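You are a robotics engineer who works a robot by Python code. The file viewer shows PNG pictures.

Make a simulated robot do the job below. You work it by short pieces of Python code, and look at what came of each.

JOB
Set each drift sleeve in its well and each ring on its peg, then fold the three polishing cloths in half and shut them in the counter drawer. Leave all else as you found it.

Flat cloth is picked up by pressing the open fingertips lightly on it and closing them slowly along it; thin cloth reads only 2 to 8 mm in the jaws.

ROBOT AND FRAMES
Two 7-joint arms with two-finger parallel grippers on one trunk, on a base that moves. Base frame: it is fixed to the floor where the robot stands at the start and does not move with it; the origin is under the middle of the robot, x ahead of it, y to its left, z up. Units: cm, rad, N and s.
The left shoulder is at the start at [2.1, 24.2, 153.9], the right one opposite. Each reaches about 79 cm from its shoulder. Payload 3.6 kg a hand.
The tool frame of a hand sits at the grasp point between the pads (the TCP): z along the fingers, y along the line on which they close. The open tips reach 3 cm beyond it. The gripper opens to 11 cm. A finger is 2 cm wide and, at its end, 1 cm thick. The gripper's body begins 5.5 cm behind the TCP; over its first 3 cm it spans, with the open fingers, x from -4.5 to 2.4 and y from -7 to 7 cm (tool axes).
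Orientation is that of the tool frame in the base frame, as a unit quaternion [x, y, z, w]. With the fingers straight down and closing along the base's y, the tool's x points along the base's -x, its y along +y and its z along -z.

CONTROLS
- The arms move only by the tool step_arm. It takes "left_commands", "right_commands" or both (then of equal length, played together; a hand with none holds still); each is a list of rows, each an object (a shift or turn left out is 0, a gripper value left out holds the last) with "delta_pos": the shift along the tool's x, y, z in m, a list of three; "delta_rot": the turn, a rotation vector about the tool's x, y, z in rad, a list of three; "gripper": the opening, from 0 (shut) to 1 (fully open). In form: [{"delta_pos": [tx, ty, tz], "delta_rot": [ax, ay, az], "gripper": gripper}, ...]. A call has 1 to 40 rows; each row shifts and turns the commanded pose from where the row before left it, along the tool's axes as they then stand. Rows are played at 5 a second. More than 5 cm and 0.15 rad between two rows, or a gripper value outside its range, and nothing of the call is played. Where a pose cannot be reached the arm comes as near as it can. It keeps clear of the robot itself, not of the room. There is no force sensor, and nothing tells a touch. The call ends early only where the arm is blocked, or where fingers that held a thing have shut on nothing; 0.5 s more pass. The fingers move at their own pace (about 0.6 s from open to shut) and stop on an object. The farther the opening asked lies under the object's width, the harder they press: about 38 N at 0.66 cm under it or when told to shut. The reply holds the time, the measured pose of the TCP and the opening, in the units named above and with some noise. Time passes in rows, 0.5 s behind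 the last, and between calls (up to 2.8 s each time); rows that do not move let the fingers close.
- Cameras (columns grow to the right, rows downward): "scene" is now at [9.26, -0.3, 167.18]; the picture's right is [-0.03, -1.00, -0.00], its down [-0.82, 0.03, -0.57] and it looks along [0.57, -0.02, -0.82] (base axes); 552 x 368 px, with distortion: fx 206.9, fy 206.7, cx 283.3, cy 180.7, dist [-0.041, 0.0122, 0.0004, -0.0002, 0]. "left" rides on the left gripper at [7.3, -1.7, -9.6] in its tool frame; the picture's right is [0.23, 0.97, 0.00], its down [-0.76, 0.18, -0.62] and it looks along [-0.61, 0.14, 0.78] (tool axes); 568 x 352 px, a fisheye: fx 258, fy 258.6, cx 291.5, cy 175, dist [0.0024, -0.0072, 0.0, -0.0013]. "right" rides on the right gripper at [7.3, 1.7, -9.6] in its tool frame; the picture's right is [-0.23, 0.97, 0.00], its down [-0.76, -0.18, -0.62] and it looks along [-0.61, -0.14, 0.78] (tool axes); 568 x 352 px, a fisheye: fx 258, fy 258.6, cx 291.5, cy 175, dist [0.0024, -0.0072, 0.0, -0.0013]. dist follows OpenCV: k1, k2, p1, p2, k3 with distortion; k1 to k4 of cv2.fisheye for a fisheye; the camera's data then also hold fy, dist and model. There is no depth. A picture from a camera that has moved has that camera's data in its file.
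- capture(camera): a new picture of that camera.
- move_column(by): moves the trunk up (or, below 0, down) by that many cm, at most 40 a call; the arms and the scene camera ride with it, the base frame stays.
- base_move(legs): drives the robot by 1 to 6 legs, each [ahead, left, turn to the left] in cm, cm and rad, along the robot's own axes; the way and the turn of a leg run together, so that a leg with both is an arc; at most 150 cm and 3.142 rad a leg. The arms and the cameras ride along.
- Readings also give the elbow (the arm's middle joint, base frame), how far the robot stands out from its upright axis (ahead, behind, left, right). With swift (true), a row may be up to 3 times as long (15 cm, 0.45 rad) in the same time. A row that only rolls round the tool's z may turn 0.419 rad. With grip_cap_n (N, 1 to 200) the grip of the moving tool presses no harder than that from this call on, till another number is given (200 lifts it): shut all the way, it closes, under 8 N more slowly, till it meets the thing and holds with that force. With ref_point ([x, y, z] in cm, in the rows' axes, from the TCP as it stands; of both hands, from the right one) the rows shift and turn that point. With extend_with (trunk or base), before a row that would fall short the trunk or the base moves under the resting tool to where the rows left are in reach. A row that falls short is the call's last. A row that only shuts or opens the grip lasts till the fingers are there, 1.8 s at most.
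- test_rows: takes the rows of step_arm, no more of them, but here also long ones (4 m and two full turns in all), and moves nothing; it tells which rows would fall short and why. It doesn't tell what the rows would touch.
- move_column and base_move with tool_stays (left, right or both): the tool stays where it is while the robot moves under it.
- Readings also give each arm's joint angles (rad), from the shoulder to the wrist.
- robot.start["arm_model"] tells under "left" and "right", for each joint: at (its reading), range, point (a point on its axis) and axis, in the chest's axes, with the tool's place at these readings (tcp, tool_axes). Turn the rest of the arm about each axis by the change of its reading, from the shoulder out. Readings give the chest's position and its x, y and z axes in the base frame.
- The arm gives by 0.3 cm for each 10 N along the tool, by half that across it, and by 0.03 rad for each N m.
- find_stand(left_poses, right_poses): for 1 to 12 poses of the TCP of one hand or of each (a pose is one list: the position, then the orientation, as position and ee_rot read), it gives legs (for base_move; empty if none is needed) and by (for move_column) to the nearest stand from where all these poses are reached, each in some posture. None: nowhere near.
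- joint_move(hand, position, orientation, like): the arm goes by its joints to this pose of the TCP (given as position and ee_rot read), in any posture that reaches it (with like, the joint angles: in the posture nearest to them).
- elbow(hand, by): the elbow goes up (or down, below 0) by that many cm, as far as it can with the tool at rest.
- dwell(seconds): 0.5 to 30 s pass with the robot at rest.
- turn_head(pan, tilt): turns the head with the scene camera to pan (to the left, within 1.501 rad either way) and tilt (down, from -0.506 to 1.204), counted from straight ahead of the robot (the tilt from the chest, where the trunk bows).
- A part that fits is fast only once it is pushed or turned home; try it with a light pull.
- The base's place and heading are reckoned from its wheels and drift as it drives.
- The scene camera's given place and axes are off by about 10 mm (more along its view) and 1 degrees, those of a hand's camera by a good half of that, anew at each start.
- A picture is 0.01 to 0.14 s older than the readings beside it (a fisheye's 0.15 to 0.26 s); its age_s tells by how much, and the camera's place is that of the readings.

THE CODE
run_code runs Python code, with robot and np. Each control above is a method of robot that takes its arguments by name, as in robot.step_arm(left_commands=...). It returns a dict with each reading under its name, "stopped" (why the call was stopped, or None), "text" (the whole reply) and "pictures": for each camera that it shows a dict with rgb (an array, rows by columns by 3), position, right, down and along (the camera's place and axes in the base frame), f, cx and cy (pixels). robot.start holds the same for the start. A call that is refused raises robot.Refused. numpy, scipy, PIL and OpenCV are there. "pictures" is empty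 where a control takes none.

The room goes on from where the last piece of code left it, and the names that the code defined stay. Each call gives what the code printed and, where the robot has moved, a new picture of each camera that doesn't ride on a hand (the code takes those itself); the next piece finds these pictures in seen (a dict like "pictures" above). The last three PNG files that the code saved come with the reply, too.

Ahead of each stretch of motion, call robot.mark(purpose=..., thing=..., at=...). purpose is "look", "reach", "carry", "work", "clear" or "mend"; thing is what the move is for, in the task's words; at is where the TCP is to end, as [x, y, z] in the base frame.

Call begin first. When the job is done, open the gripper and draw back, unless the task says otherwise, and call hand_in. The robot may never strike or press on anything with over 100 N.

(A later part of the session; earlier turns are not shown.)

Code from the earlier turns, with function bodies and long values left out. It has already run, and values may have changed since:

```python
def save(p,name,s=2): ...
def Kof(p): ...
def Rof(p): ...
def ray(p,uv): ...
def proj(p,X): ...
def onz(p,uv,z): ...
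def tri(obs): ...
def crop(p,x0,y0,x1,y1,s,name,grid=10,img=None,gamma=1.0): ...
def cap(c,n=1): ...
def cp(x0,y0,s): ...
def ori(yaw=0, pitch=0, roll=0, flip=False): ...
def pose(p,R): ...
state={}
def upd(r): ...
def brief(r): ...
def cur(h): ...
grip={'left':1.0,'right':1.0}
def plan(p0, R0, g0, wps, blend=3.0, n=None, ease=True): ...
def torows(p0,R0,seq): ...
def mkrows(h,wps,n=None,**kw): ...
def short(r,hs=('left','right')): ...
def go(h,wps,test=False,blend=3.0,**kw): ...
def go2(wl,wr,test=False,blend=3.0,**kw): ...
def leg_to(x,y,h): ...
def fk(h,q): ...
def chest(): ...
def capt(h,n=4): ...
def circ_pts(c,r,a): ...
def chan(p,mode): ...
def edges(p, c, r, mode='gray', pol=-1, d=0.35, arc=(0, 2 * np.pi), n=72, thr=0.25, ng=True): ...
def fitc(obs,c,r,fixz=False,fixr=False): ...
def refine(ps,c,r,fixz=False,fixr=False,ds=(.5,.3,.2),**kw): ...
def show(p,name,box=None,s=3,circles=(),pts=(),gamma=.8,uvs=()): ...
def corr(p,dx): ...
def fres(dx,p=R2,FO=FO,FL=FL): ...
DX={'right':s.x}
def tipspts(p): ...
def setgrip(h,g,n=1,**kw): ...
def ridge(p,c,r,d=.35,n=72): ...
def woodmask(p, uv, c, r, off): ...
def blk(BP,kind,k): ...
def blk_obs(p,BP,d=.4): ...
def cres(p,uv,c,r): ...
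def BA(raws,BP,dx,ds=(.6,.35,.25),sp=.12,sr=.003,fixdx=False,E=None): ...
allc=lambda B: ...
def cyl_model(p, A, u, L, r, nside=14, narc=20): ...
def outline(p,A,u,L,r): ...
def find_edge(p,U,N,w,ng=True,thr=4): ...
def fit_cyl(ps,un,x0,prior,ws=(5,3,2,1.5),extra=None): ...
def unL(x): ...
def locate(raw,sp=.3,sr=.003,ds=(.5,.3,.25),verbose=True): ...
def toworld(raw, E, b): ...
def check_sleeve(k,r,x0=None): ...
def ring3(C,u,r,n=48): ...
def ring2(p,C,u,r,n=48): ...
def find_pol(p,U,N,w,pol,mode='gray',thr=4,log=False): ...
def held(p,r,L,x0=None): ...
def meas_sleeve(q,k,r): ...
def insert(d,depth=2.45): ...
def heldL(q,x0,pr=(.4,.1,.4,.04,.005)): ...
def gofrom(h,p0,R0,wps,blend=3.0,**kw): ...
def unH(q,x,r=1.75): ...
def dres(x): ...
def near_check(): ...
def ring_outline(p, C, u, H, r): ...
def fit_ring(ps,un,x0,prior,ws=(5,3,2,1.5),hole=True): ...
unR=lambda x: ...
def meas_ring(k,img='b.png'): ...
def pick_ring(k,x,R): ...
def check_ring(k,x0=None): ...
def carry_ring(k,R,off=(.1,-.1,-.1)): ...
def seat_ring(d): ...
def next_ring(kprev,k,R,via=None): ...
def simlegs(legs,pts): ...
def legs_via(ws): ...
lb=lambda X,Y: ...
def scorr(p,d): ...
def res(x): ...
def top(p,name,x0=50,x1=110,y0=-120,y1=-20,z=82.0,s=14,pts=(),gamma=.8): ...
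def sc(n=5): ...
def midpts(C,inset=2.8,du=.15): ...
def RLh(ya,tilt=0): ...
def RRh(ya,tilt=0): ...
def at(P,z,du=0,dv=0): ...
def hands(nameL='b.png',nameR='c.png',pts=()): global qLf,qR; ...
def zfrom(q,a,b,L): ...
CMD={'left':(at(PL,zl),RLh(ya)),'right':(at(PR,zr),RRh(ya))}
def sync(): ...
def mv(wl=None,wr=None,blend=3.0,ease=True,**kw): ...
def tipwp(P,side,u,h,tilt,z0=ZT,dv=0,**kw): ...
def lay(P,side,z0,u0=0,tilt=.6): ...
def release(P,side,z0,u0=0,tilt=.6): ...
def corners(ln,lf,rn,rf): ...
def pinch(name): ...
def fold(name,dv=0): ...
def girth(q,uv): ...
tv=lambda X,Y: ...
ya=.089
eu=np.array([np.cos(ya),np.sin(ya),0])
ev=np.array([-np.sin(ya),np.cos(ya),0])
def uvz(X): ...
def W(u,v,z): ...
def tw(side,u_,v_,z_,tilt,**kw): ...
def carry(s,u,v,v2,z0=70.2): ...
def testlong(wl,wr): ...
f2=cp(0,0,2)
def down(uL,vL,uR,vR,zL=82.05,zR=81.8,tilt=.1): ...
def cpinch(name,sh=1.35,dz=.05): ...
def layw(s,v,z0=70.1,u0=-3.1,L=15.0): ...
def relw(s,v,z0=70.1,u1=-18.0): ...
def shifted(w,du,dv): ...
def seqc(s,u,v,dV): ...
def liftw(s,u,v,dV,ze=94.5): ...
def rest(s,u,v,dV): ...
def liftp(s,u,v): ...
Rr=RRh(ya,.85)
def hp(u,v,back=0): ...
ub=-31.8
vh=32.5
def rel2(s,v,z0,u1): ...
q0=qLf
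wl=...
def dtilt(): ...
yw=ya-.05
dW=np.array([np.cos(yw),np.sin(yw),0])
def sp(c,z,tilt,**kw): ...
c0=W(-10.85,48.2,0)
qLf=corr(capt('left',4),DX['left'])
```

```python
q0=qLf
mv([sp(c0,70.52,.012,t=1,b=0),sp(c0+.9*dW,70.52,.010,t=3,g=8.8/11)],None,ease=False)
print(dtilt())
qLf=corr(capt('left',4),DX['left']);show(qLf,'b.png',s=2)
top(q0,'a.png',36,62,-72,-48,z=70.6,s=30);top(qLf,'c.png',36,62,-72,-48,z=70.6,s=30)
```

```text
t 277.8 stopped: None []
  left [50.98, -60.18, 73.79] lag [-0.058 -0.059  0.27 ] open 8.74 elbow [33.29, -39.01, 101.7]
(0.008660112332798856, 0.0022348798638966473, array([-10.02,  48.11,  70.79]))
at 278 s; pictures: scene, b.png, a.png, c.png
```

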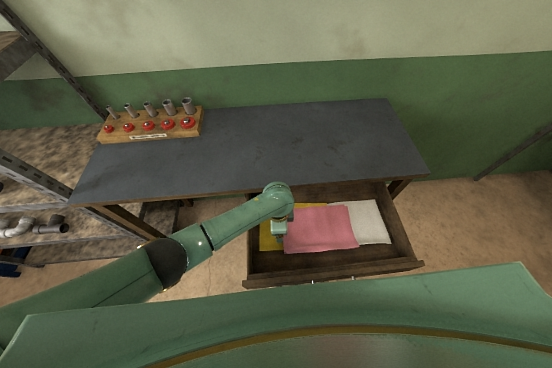

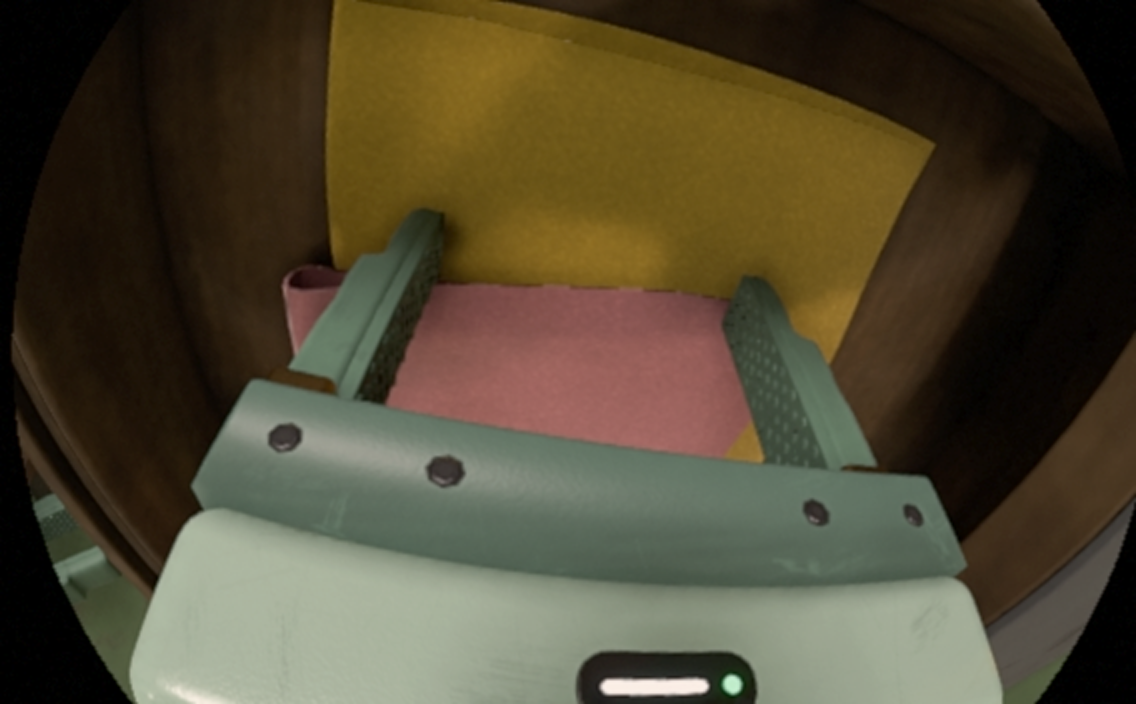

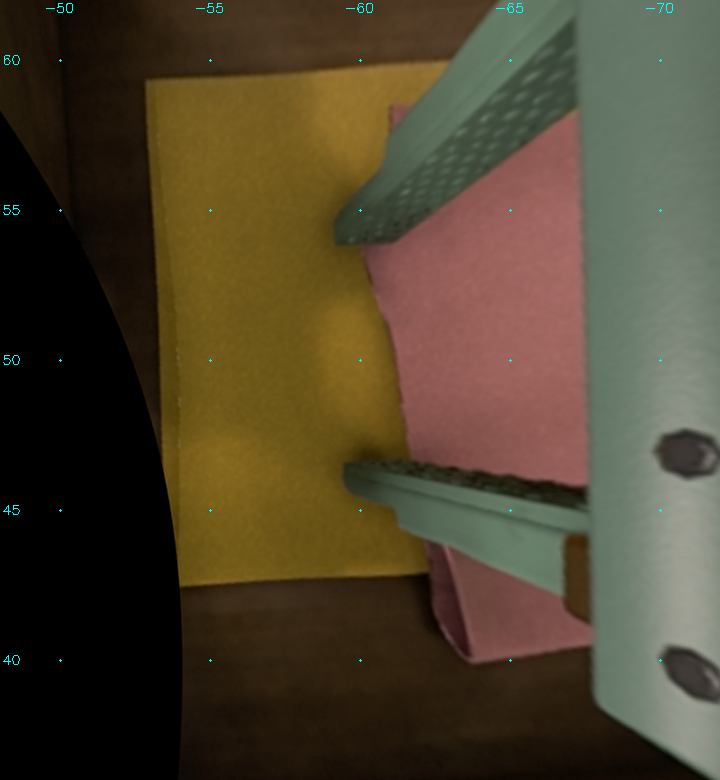

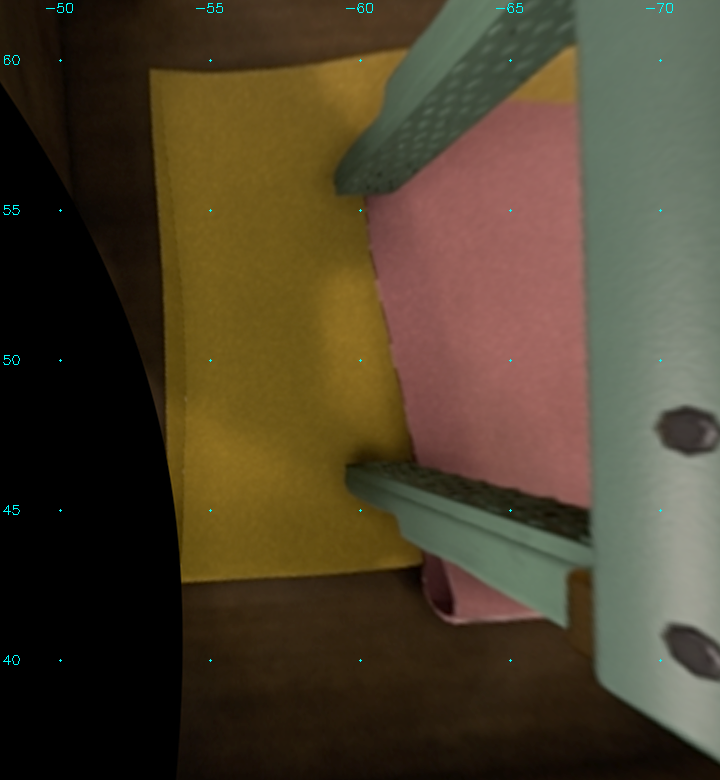

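```python
q0=qLf
mv([sp(c0+1.95*dW,70.55,.008,t=3.5,g=10.9/11,b=0),dict(t=.5,b=0),sp(c0+1.95*dW,73.2,.03,t=2,b=1),dict(p=tw('L',-11,47.5,76,.12)['p'],R=RLh(ya,.12),t=2,g=9/11)],None,ease=False)
qLf=corr(capt('left',4),DX['left']);show(qLf,'b.png',s=2)
top(qLf,'c.png',36,62,-72,-48,z=70.6,s=30)
S=sc(10);top(S,'a.png',38,66,-100,-48,z=70.8,s=24)
```

```text
t 279.9 stopped: None []
  left [49.79, -60.8, 78.87] lag [ 0.066  0.098 -0.108] open 8.96 elbow [32.22, -36.71, 100.99]
at 280 s; pictures: scene, b.png, c.png, a.png
```

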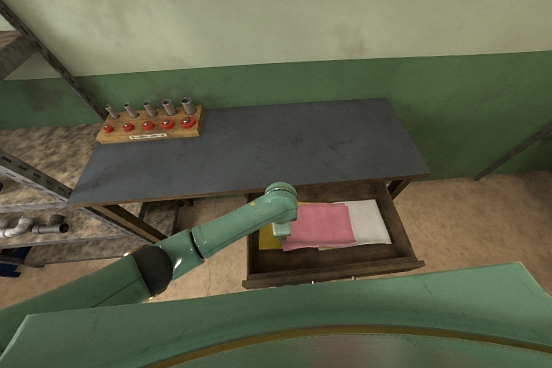

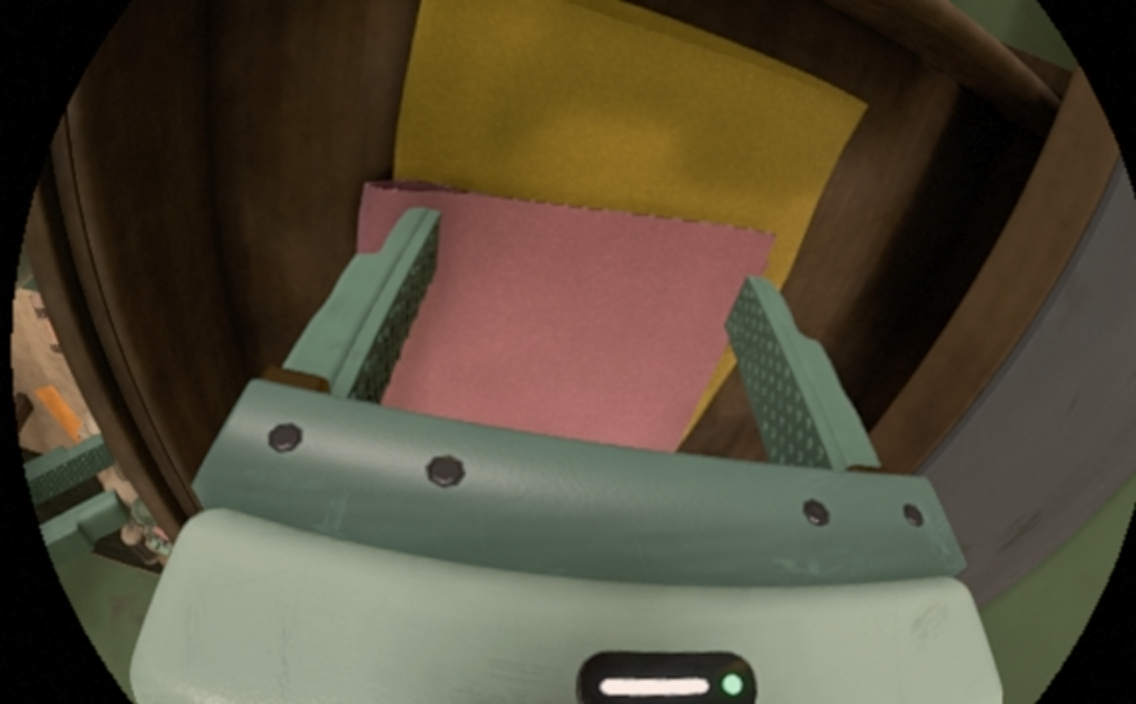

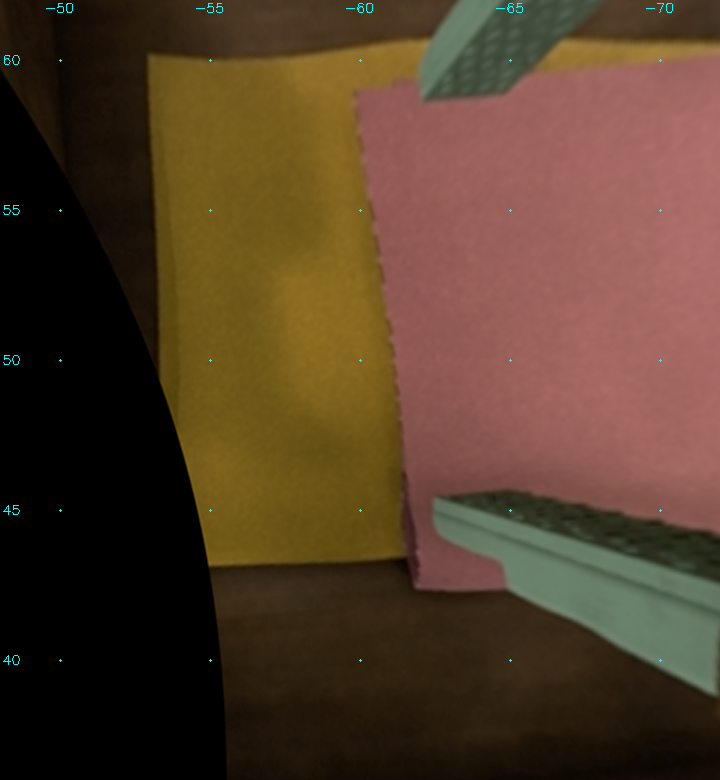

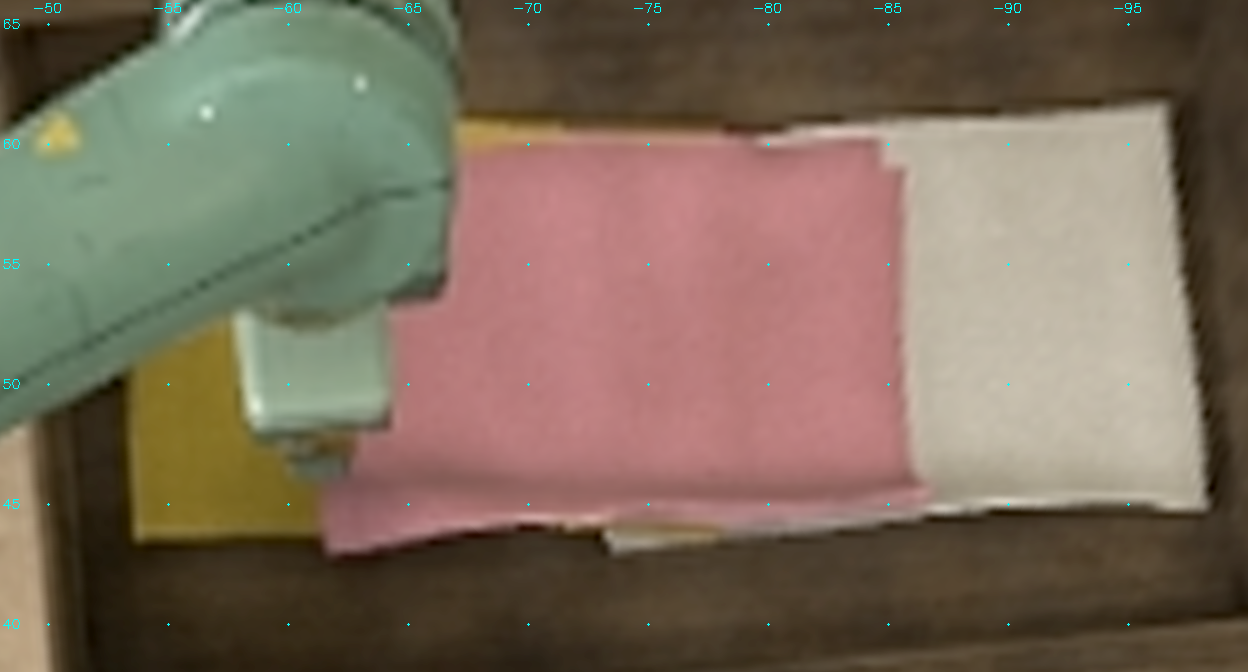

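```python
wl=[tw('L',-13,49,84,.15,v=3.2,b=3,g=6/11),tw('L',-16,66,88,.2,v=4,g=6/11)]
robot.mark(purpose='clear',thing='pink polishing cloth',at=[float(v) for v in wl[-1]['p']])
mv(wl,None)
S=sc(12);crop(S,235,170,435,300,6,'a.png',gamma=.8)
top(S,'b.png',38,66,-100,-48,z=70.8,s=24)
qR=corr(capt('right',4),DX['right']);show(qR,'c.png',s=2,pts=[W(ub,v,73.65) for v in(27.5,32.5,39.5)])
```

```text
t 282.1 stopped: None []
  left [42.83, -42.94, 91.0] lag [-0.033 -0.004  0.06 ] open 5.98 elbow [24.12, -19.01, 104.69]
at 282 s; pictures: scene, a.png, b.png, c.png
```

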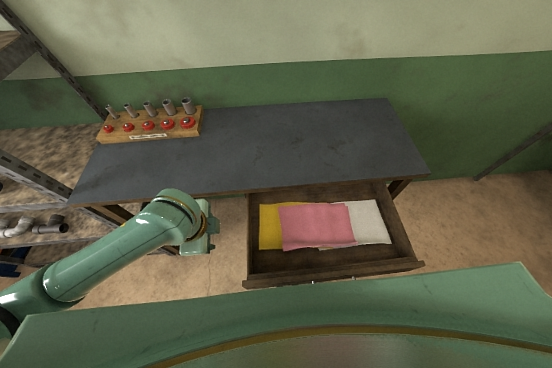

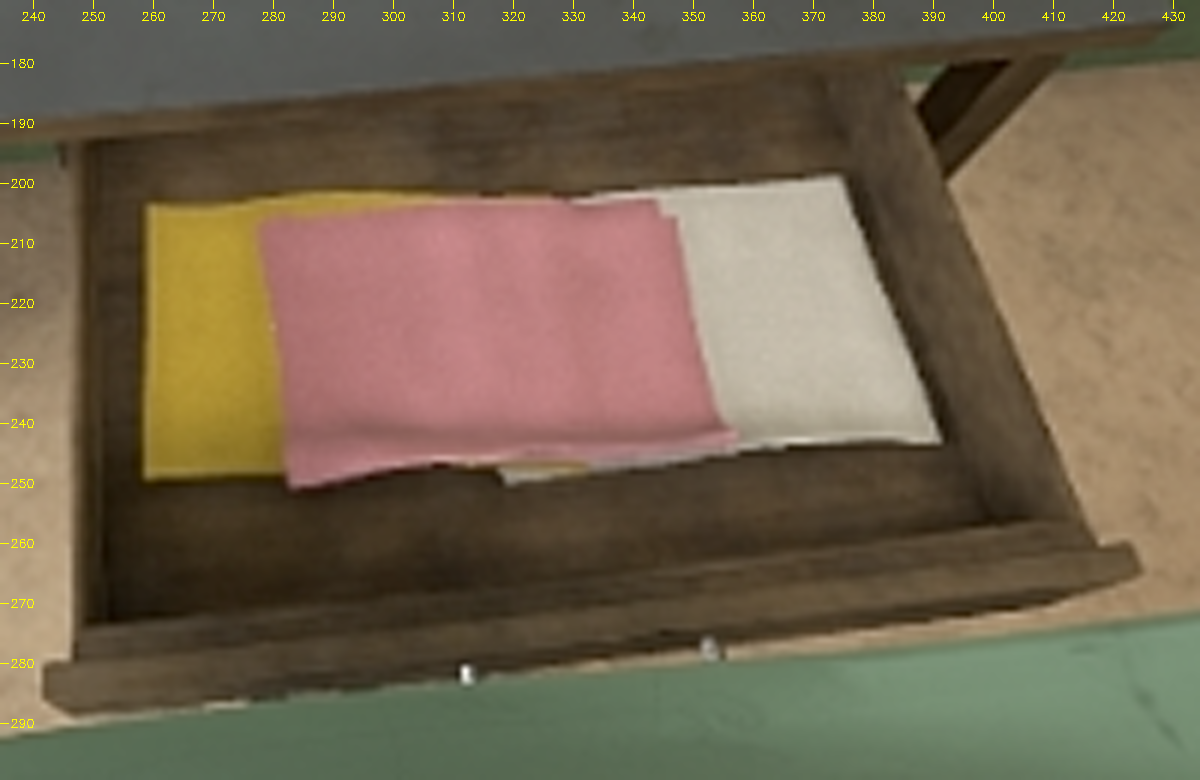

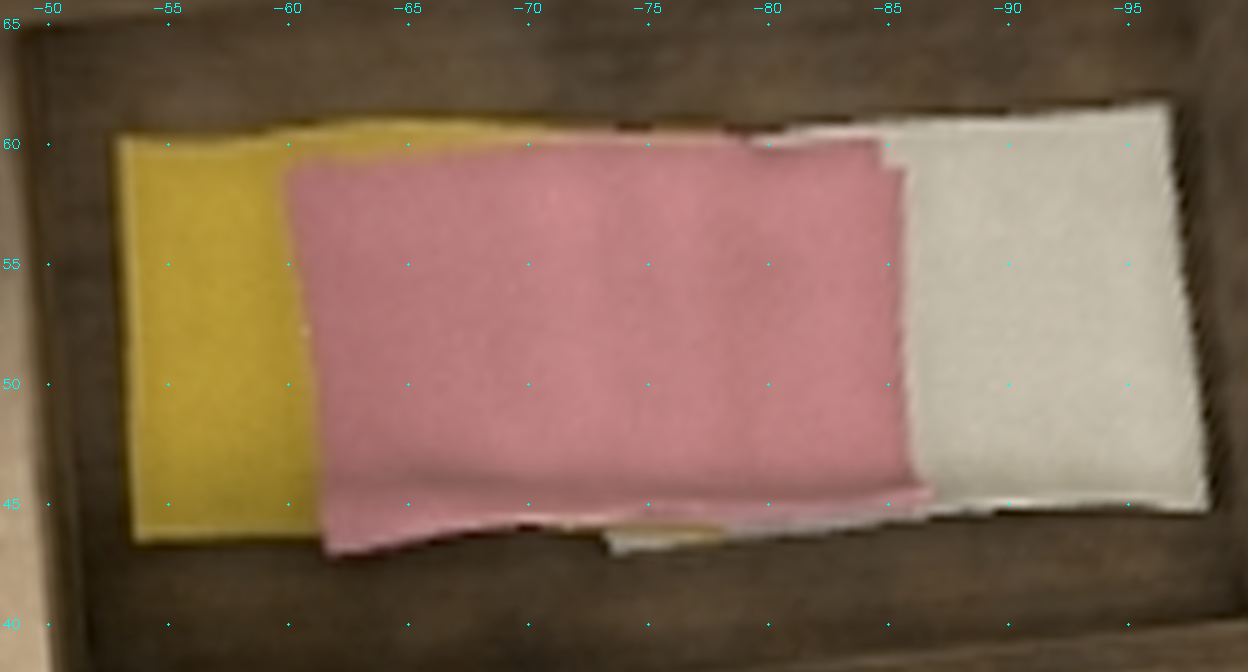

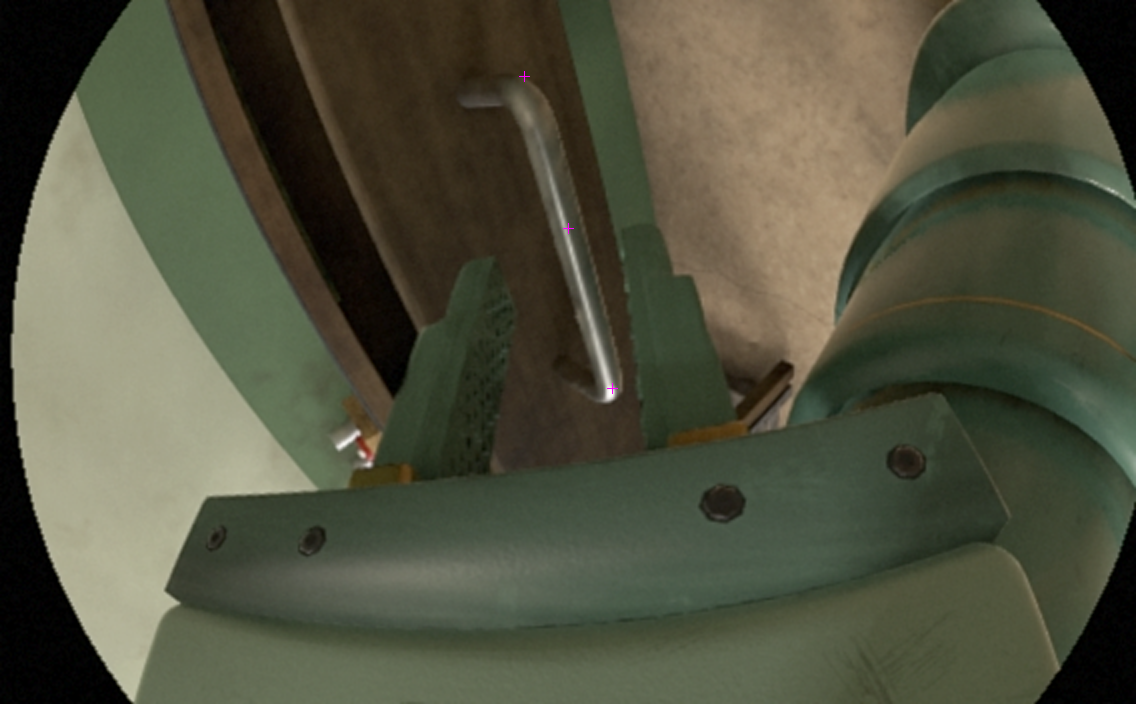

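```python
robot.mark(purpose='reach',thing='drawer handle',at=[float(v) for v in hp(ub,vh)])
mv(None,[dict(p=hp(ub,vh),R=Rr,v=1.8)])
r=upd(robot.step_arm(right_commands=[{'gripper':0.0}],grip_cap_n=16));grip['right']=0
print(r['stopped'],state['right_opening'],np.array(state['right_position'])-CMD['right'][0])
assert .6<state['right_opening']<1.4
w=[dict(p=hp(ub+2,vh),v=1.2,b=0),dict(p=hp(-5.5,vh),v=2.6,b=0),dict(p=hp(-2.3,vh),v=1.0)]
go('right',w,test=True)
robot.mark(purpose='work',thing='shut the counter drawer',at=[float(v) for v in hp(-2.0,vh)])
mv(None,w)
S=sc(6);crop(S,220,140,440,260,6,'a.png',gamma=.7)
hands()
```

```text
t 283.2 stopped: None []
  right [29.64, -77.74, 74.56] lag [ 0.14   0.022 -0.146] open 3.26 elbow [18.21, -103.41, 102.4]
None 0.99 [ 0.06  -0.018 -0.106]
16 every row is in reach
t 288.3 stopped: None []
  right [58.93, -75.26, 74.4] lag [ 0.047 -0.12  -0.306] open 0.99 elbow [34.19, -98.51, 102.61]
at 288 s; pictures: scene, a.png, b.png, c.png
```

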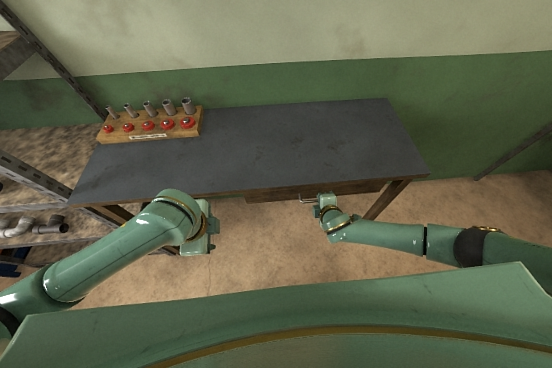

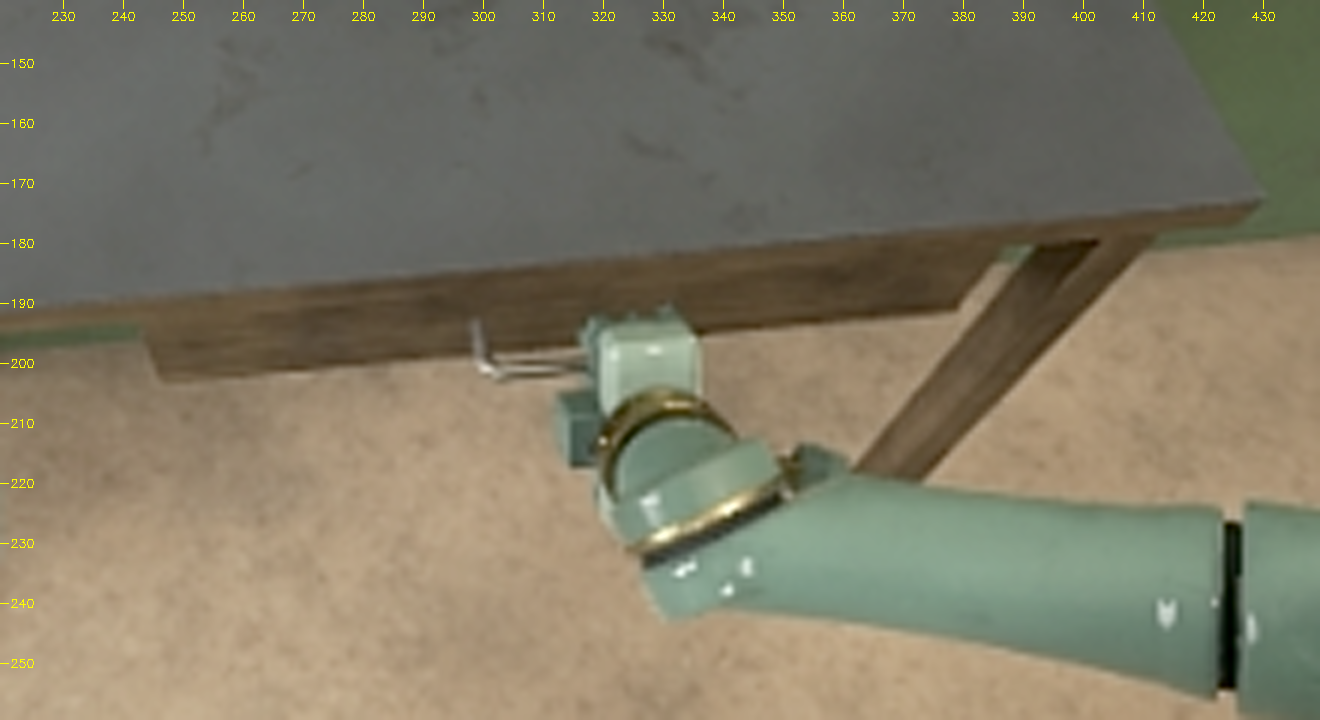

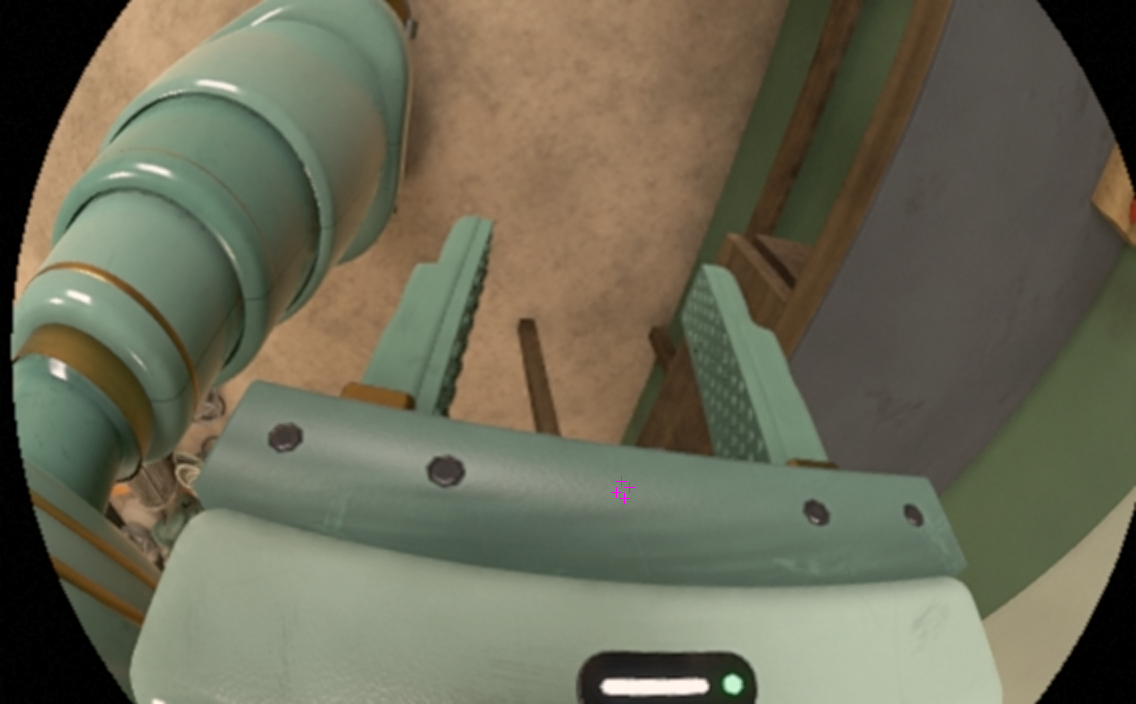

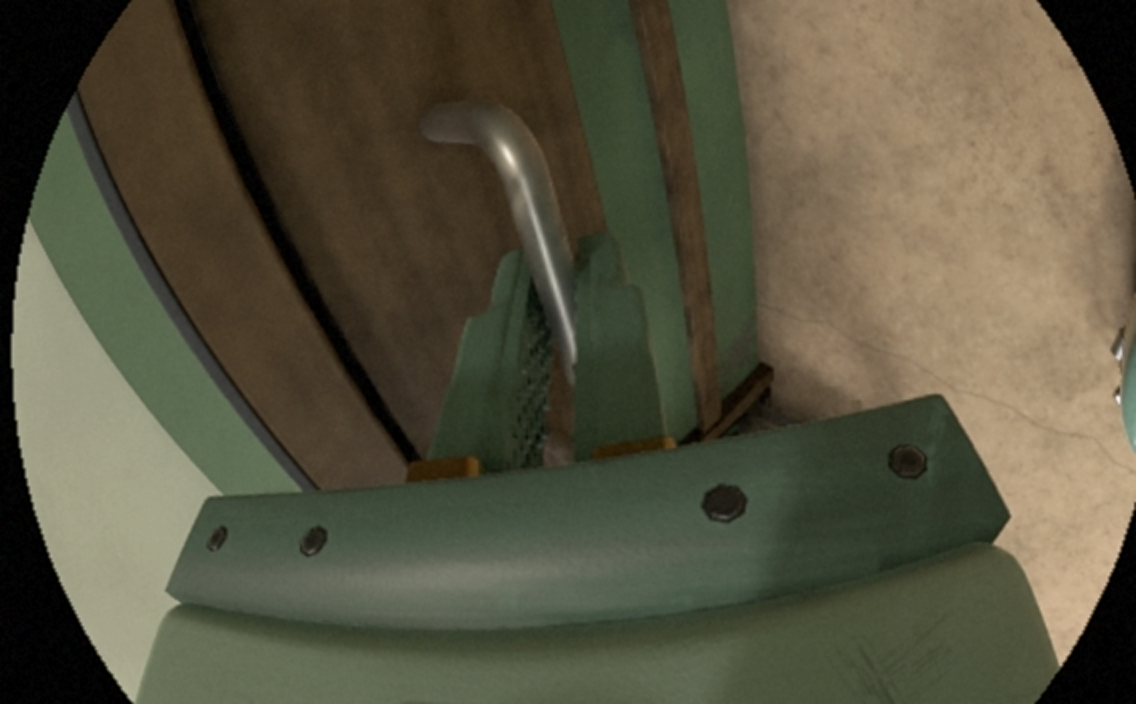

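```python
mv(None,[dict(p=hp(-1.55,vh)-[0,0,.15],t=2)],ease=False)
print(uvz(cur('right')[0]+1.6*Rr[:,2]))
hands()
```

```text
t 289.0 stopped: None []
  right [59.32, -75.23, 74.39] lag [-0.31  -0.157 -0.166] open 0.99 elbow [34.39, -98.32, 102.7]
[[-1.87 32.37 73.33]]
at 289 s; pictures: scene, b.png, c.png
```

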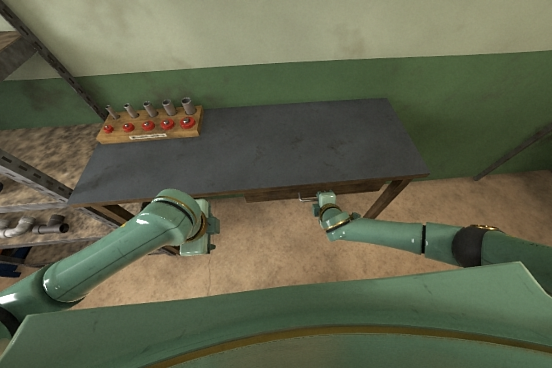

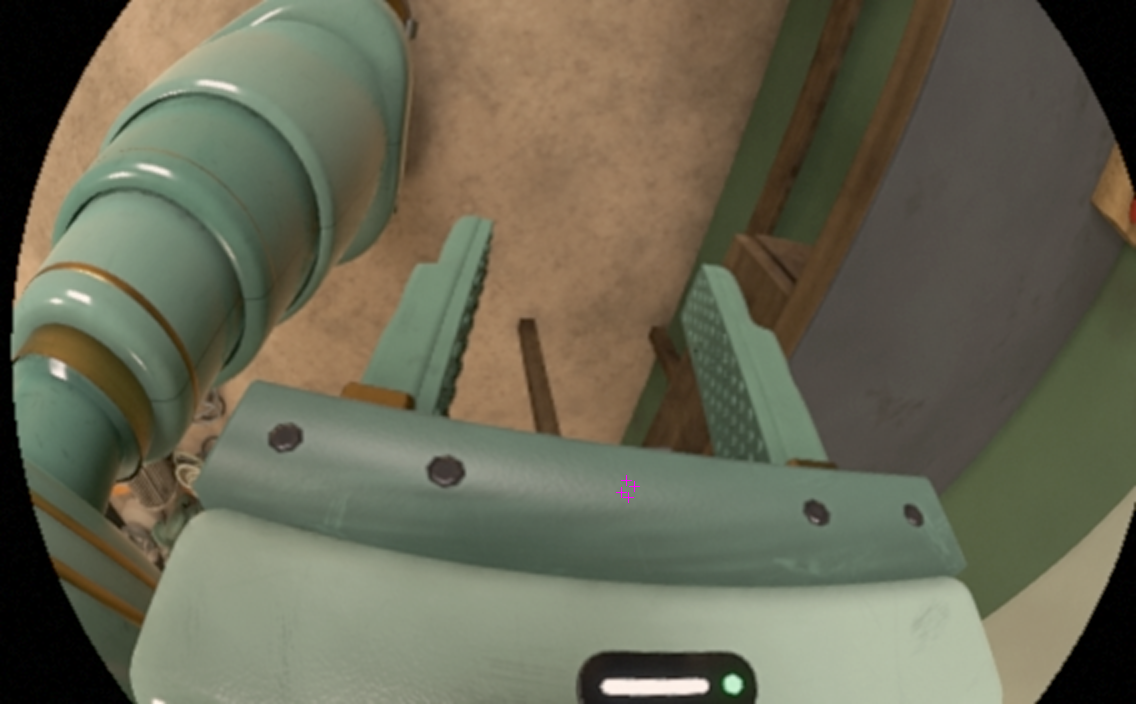

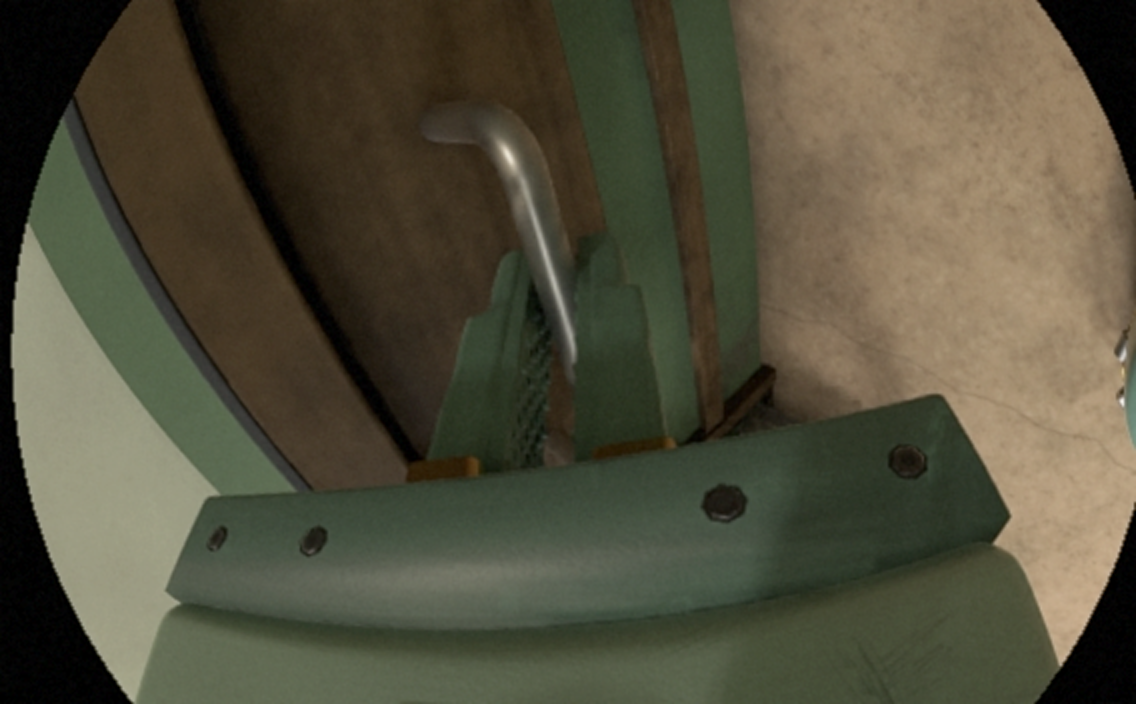

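```python
pe=hp(-1.87,vh)-[0,0,.2]
w=[dict(p=pe,g=2.8/11,t=2,b=0),dict(p=pe-5*Rr[:,2],g=3.2/11,v=2,b=2),tw('R',-16,28,86,.45,v=3.5,g=6/11)]
go('right',w,test=True)
robot.mark(purpose='clear',thing='drawer handle',at=[float(v) for v in w[-1]['p']])
mv(None,w,grip_cap_n=200)
S=sc(12);show(S,'a.png',s=2);crop(S,85,85,215,155,10,'b.png',gamma=.8)
qLf=corr(capt('left',6),DX['left']);crop(qLf,320,90,440,200,8,'c.png',gamma=.7)
```

```text
11 every row is in reach
t 291.7 stopped: None []
  right [45.61, -80.85, 88.64] lag [ 0.075 -0.001 -0.061] open 5.98 elbow [30.69, -109.5, 109.6]
at 292 s; pictures: scene, a.png, b.png, c.png
```

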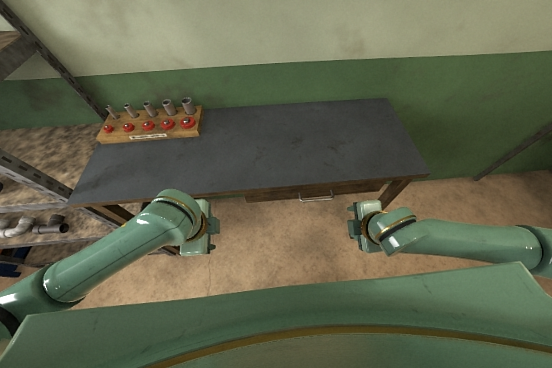

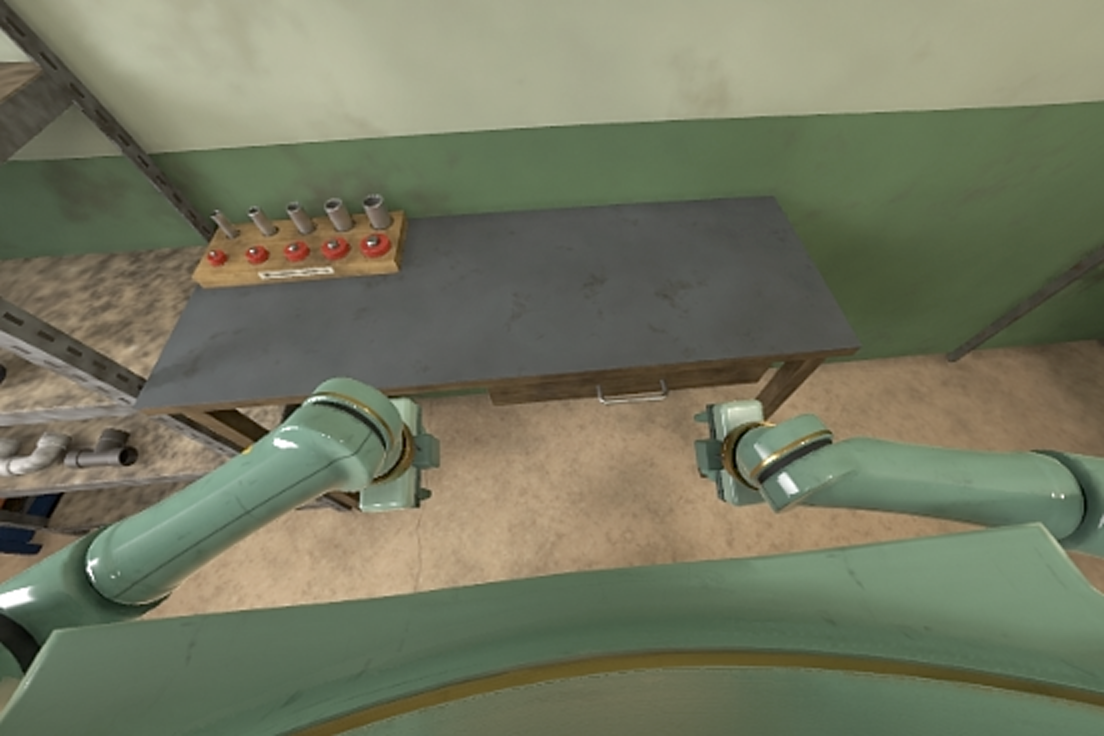

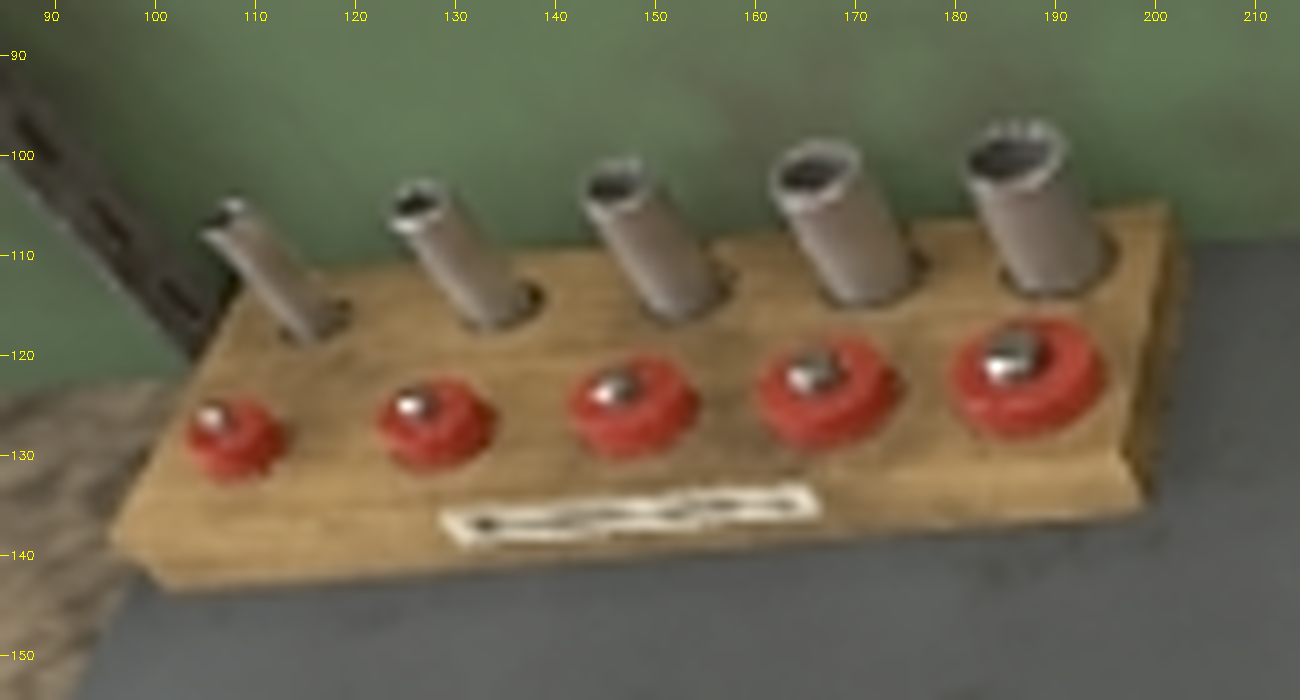

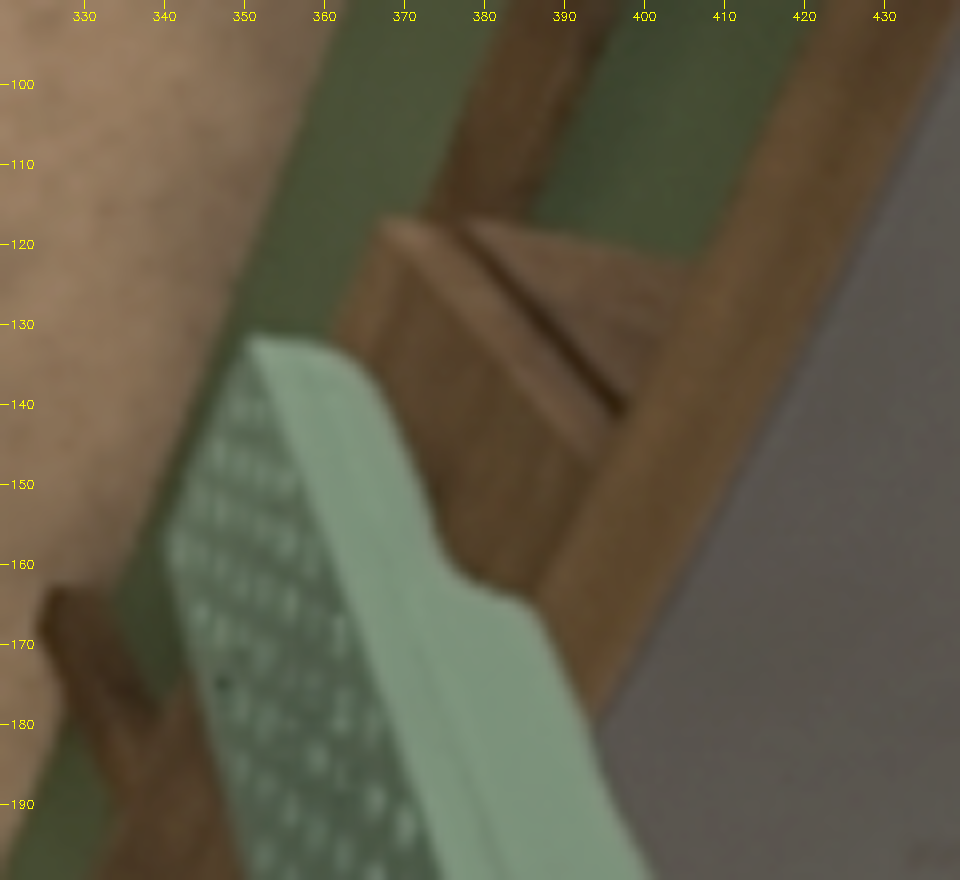

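Request:
hand_in()

```text
Handed in.
```

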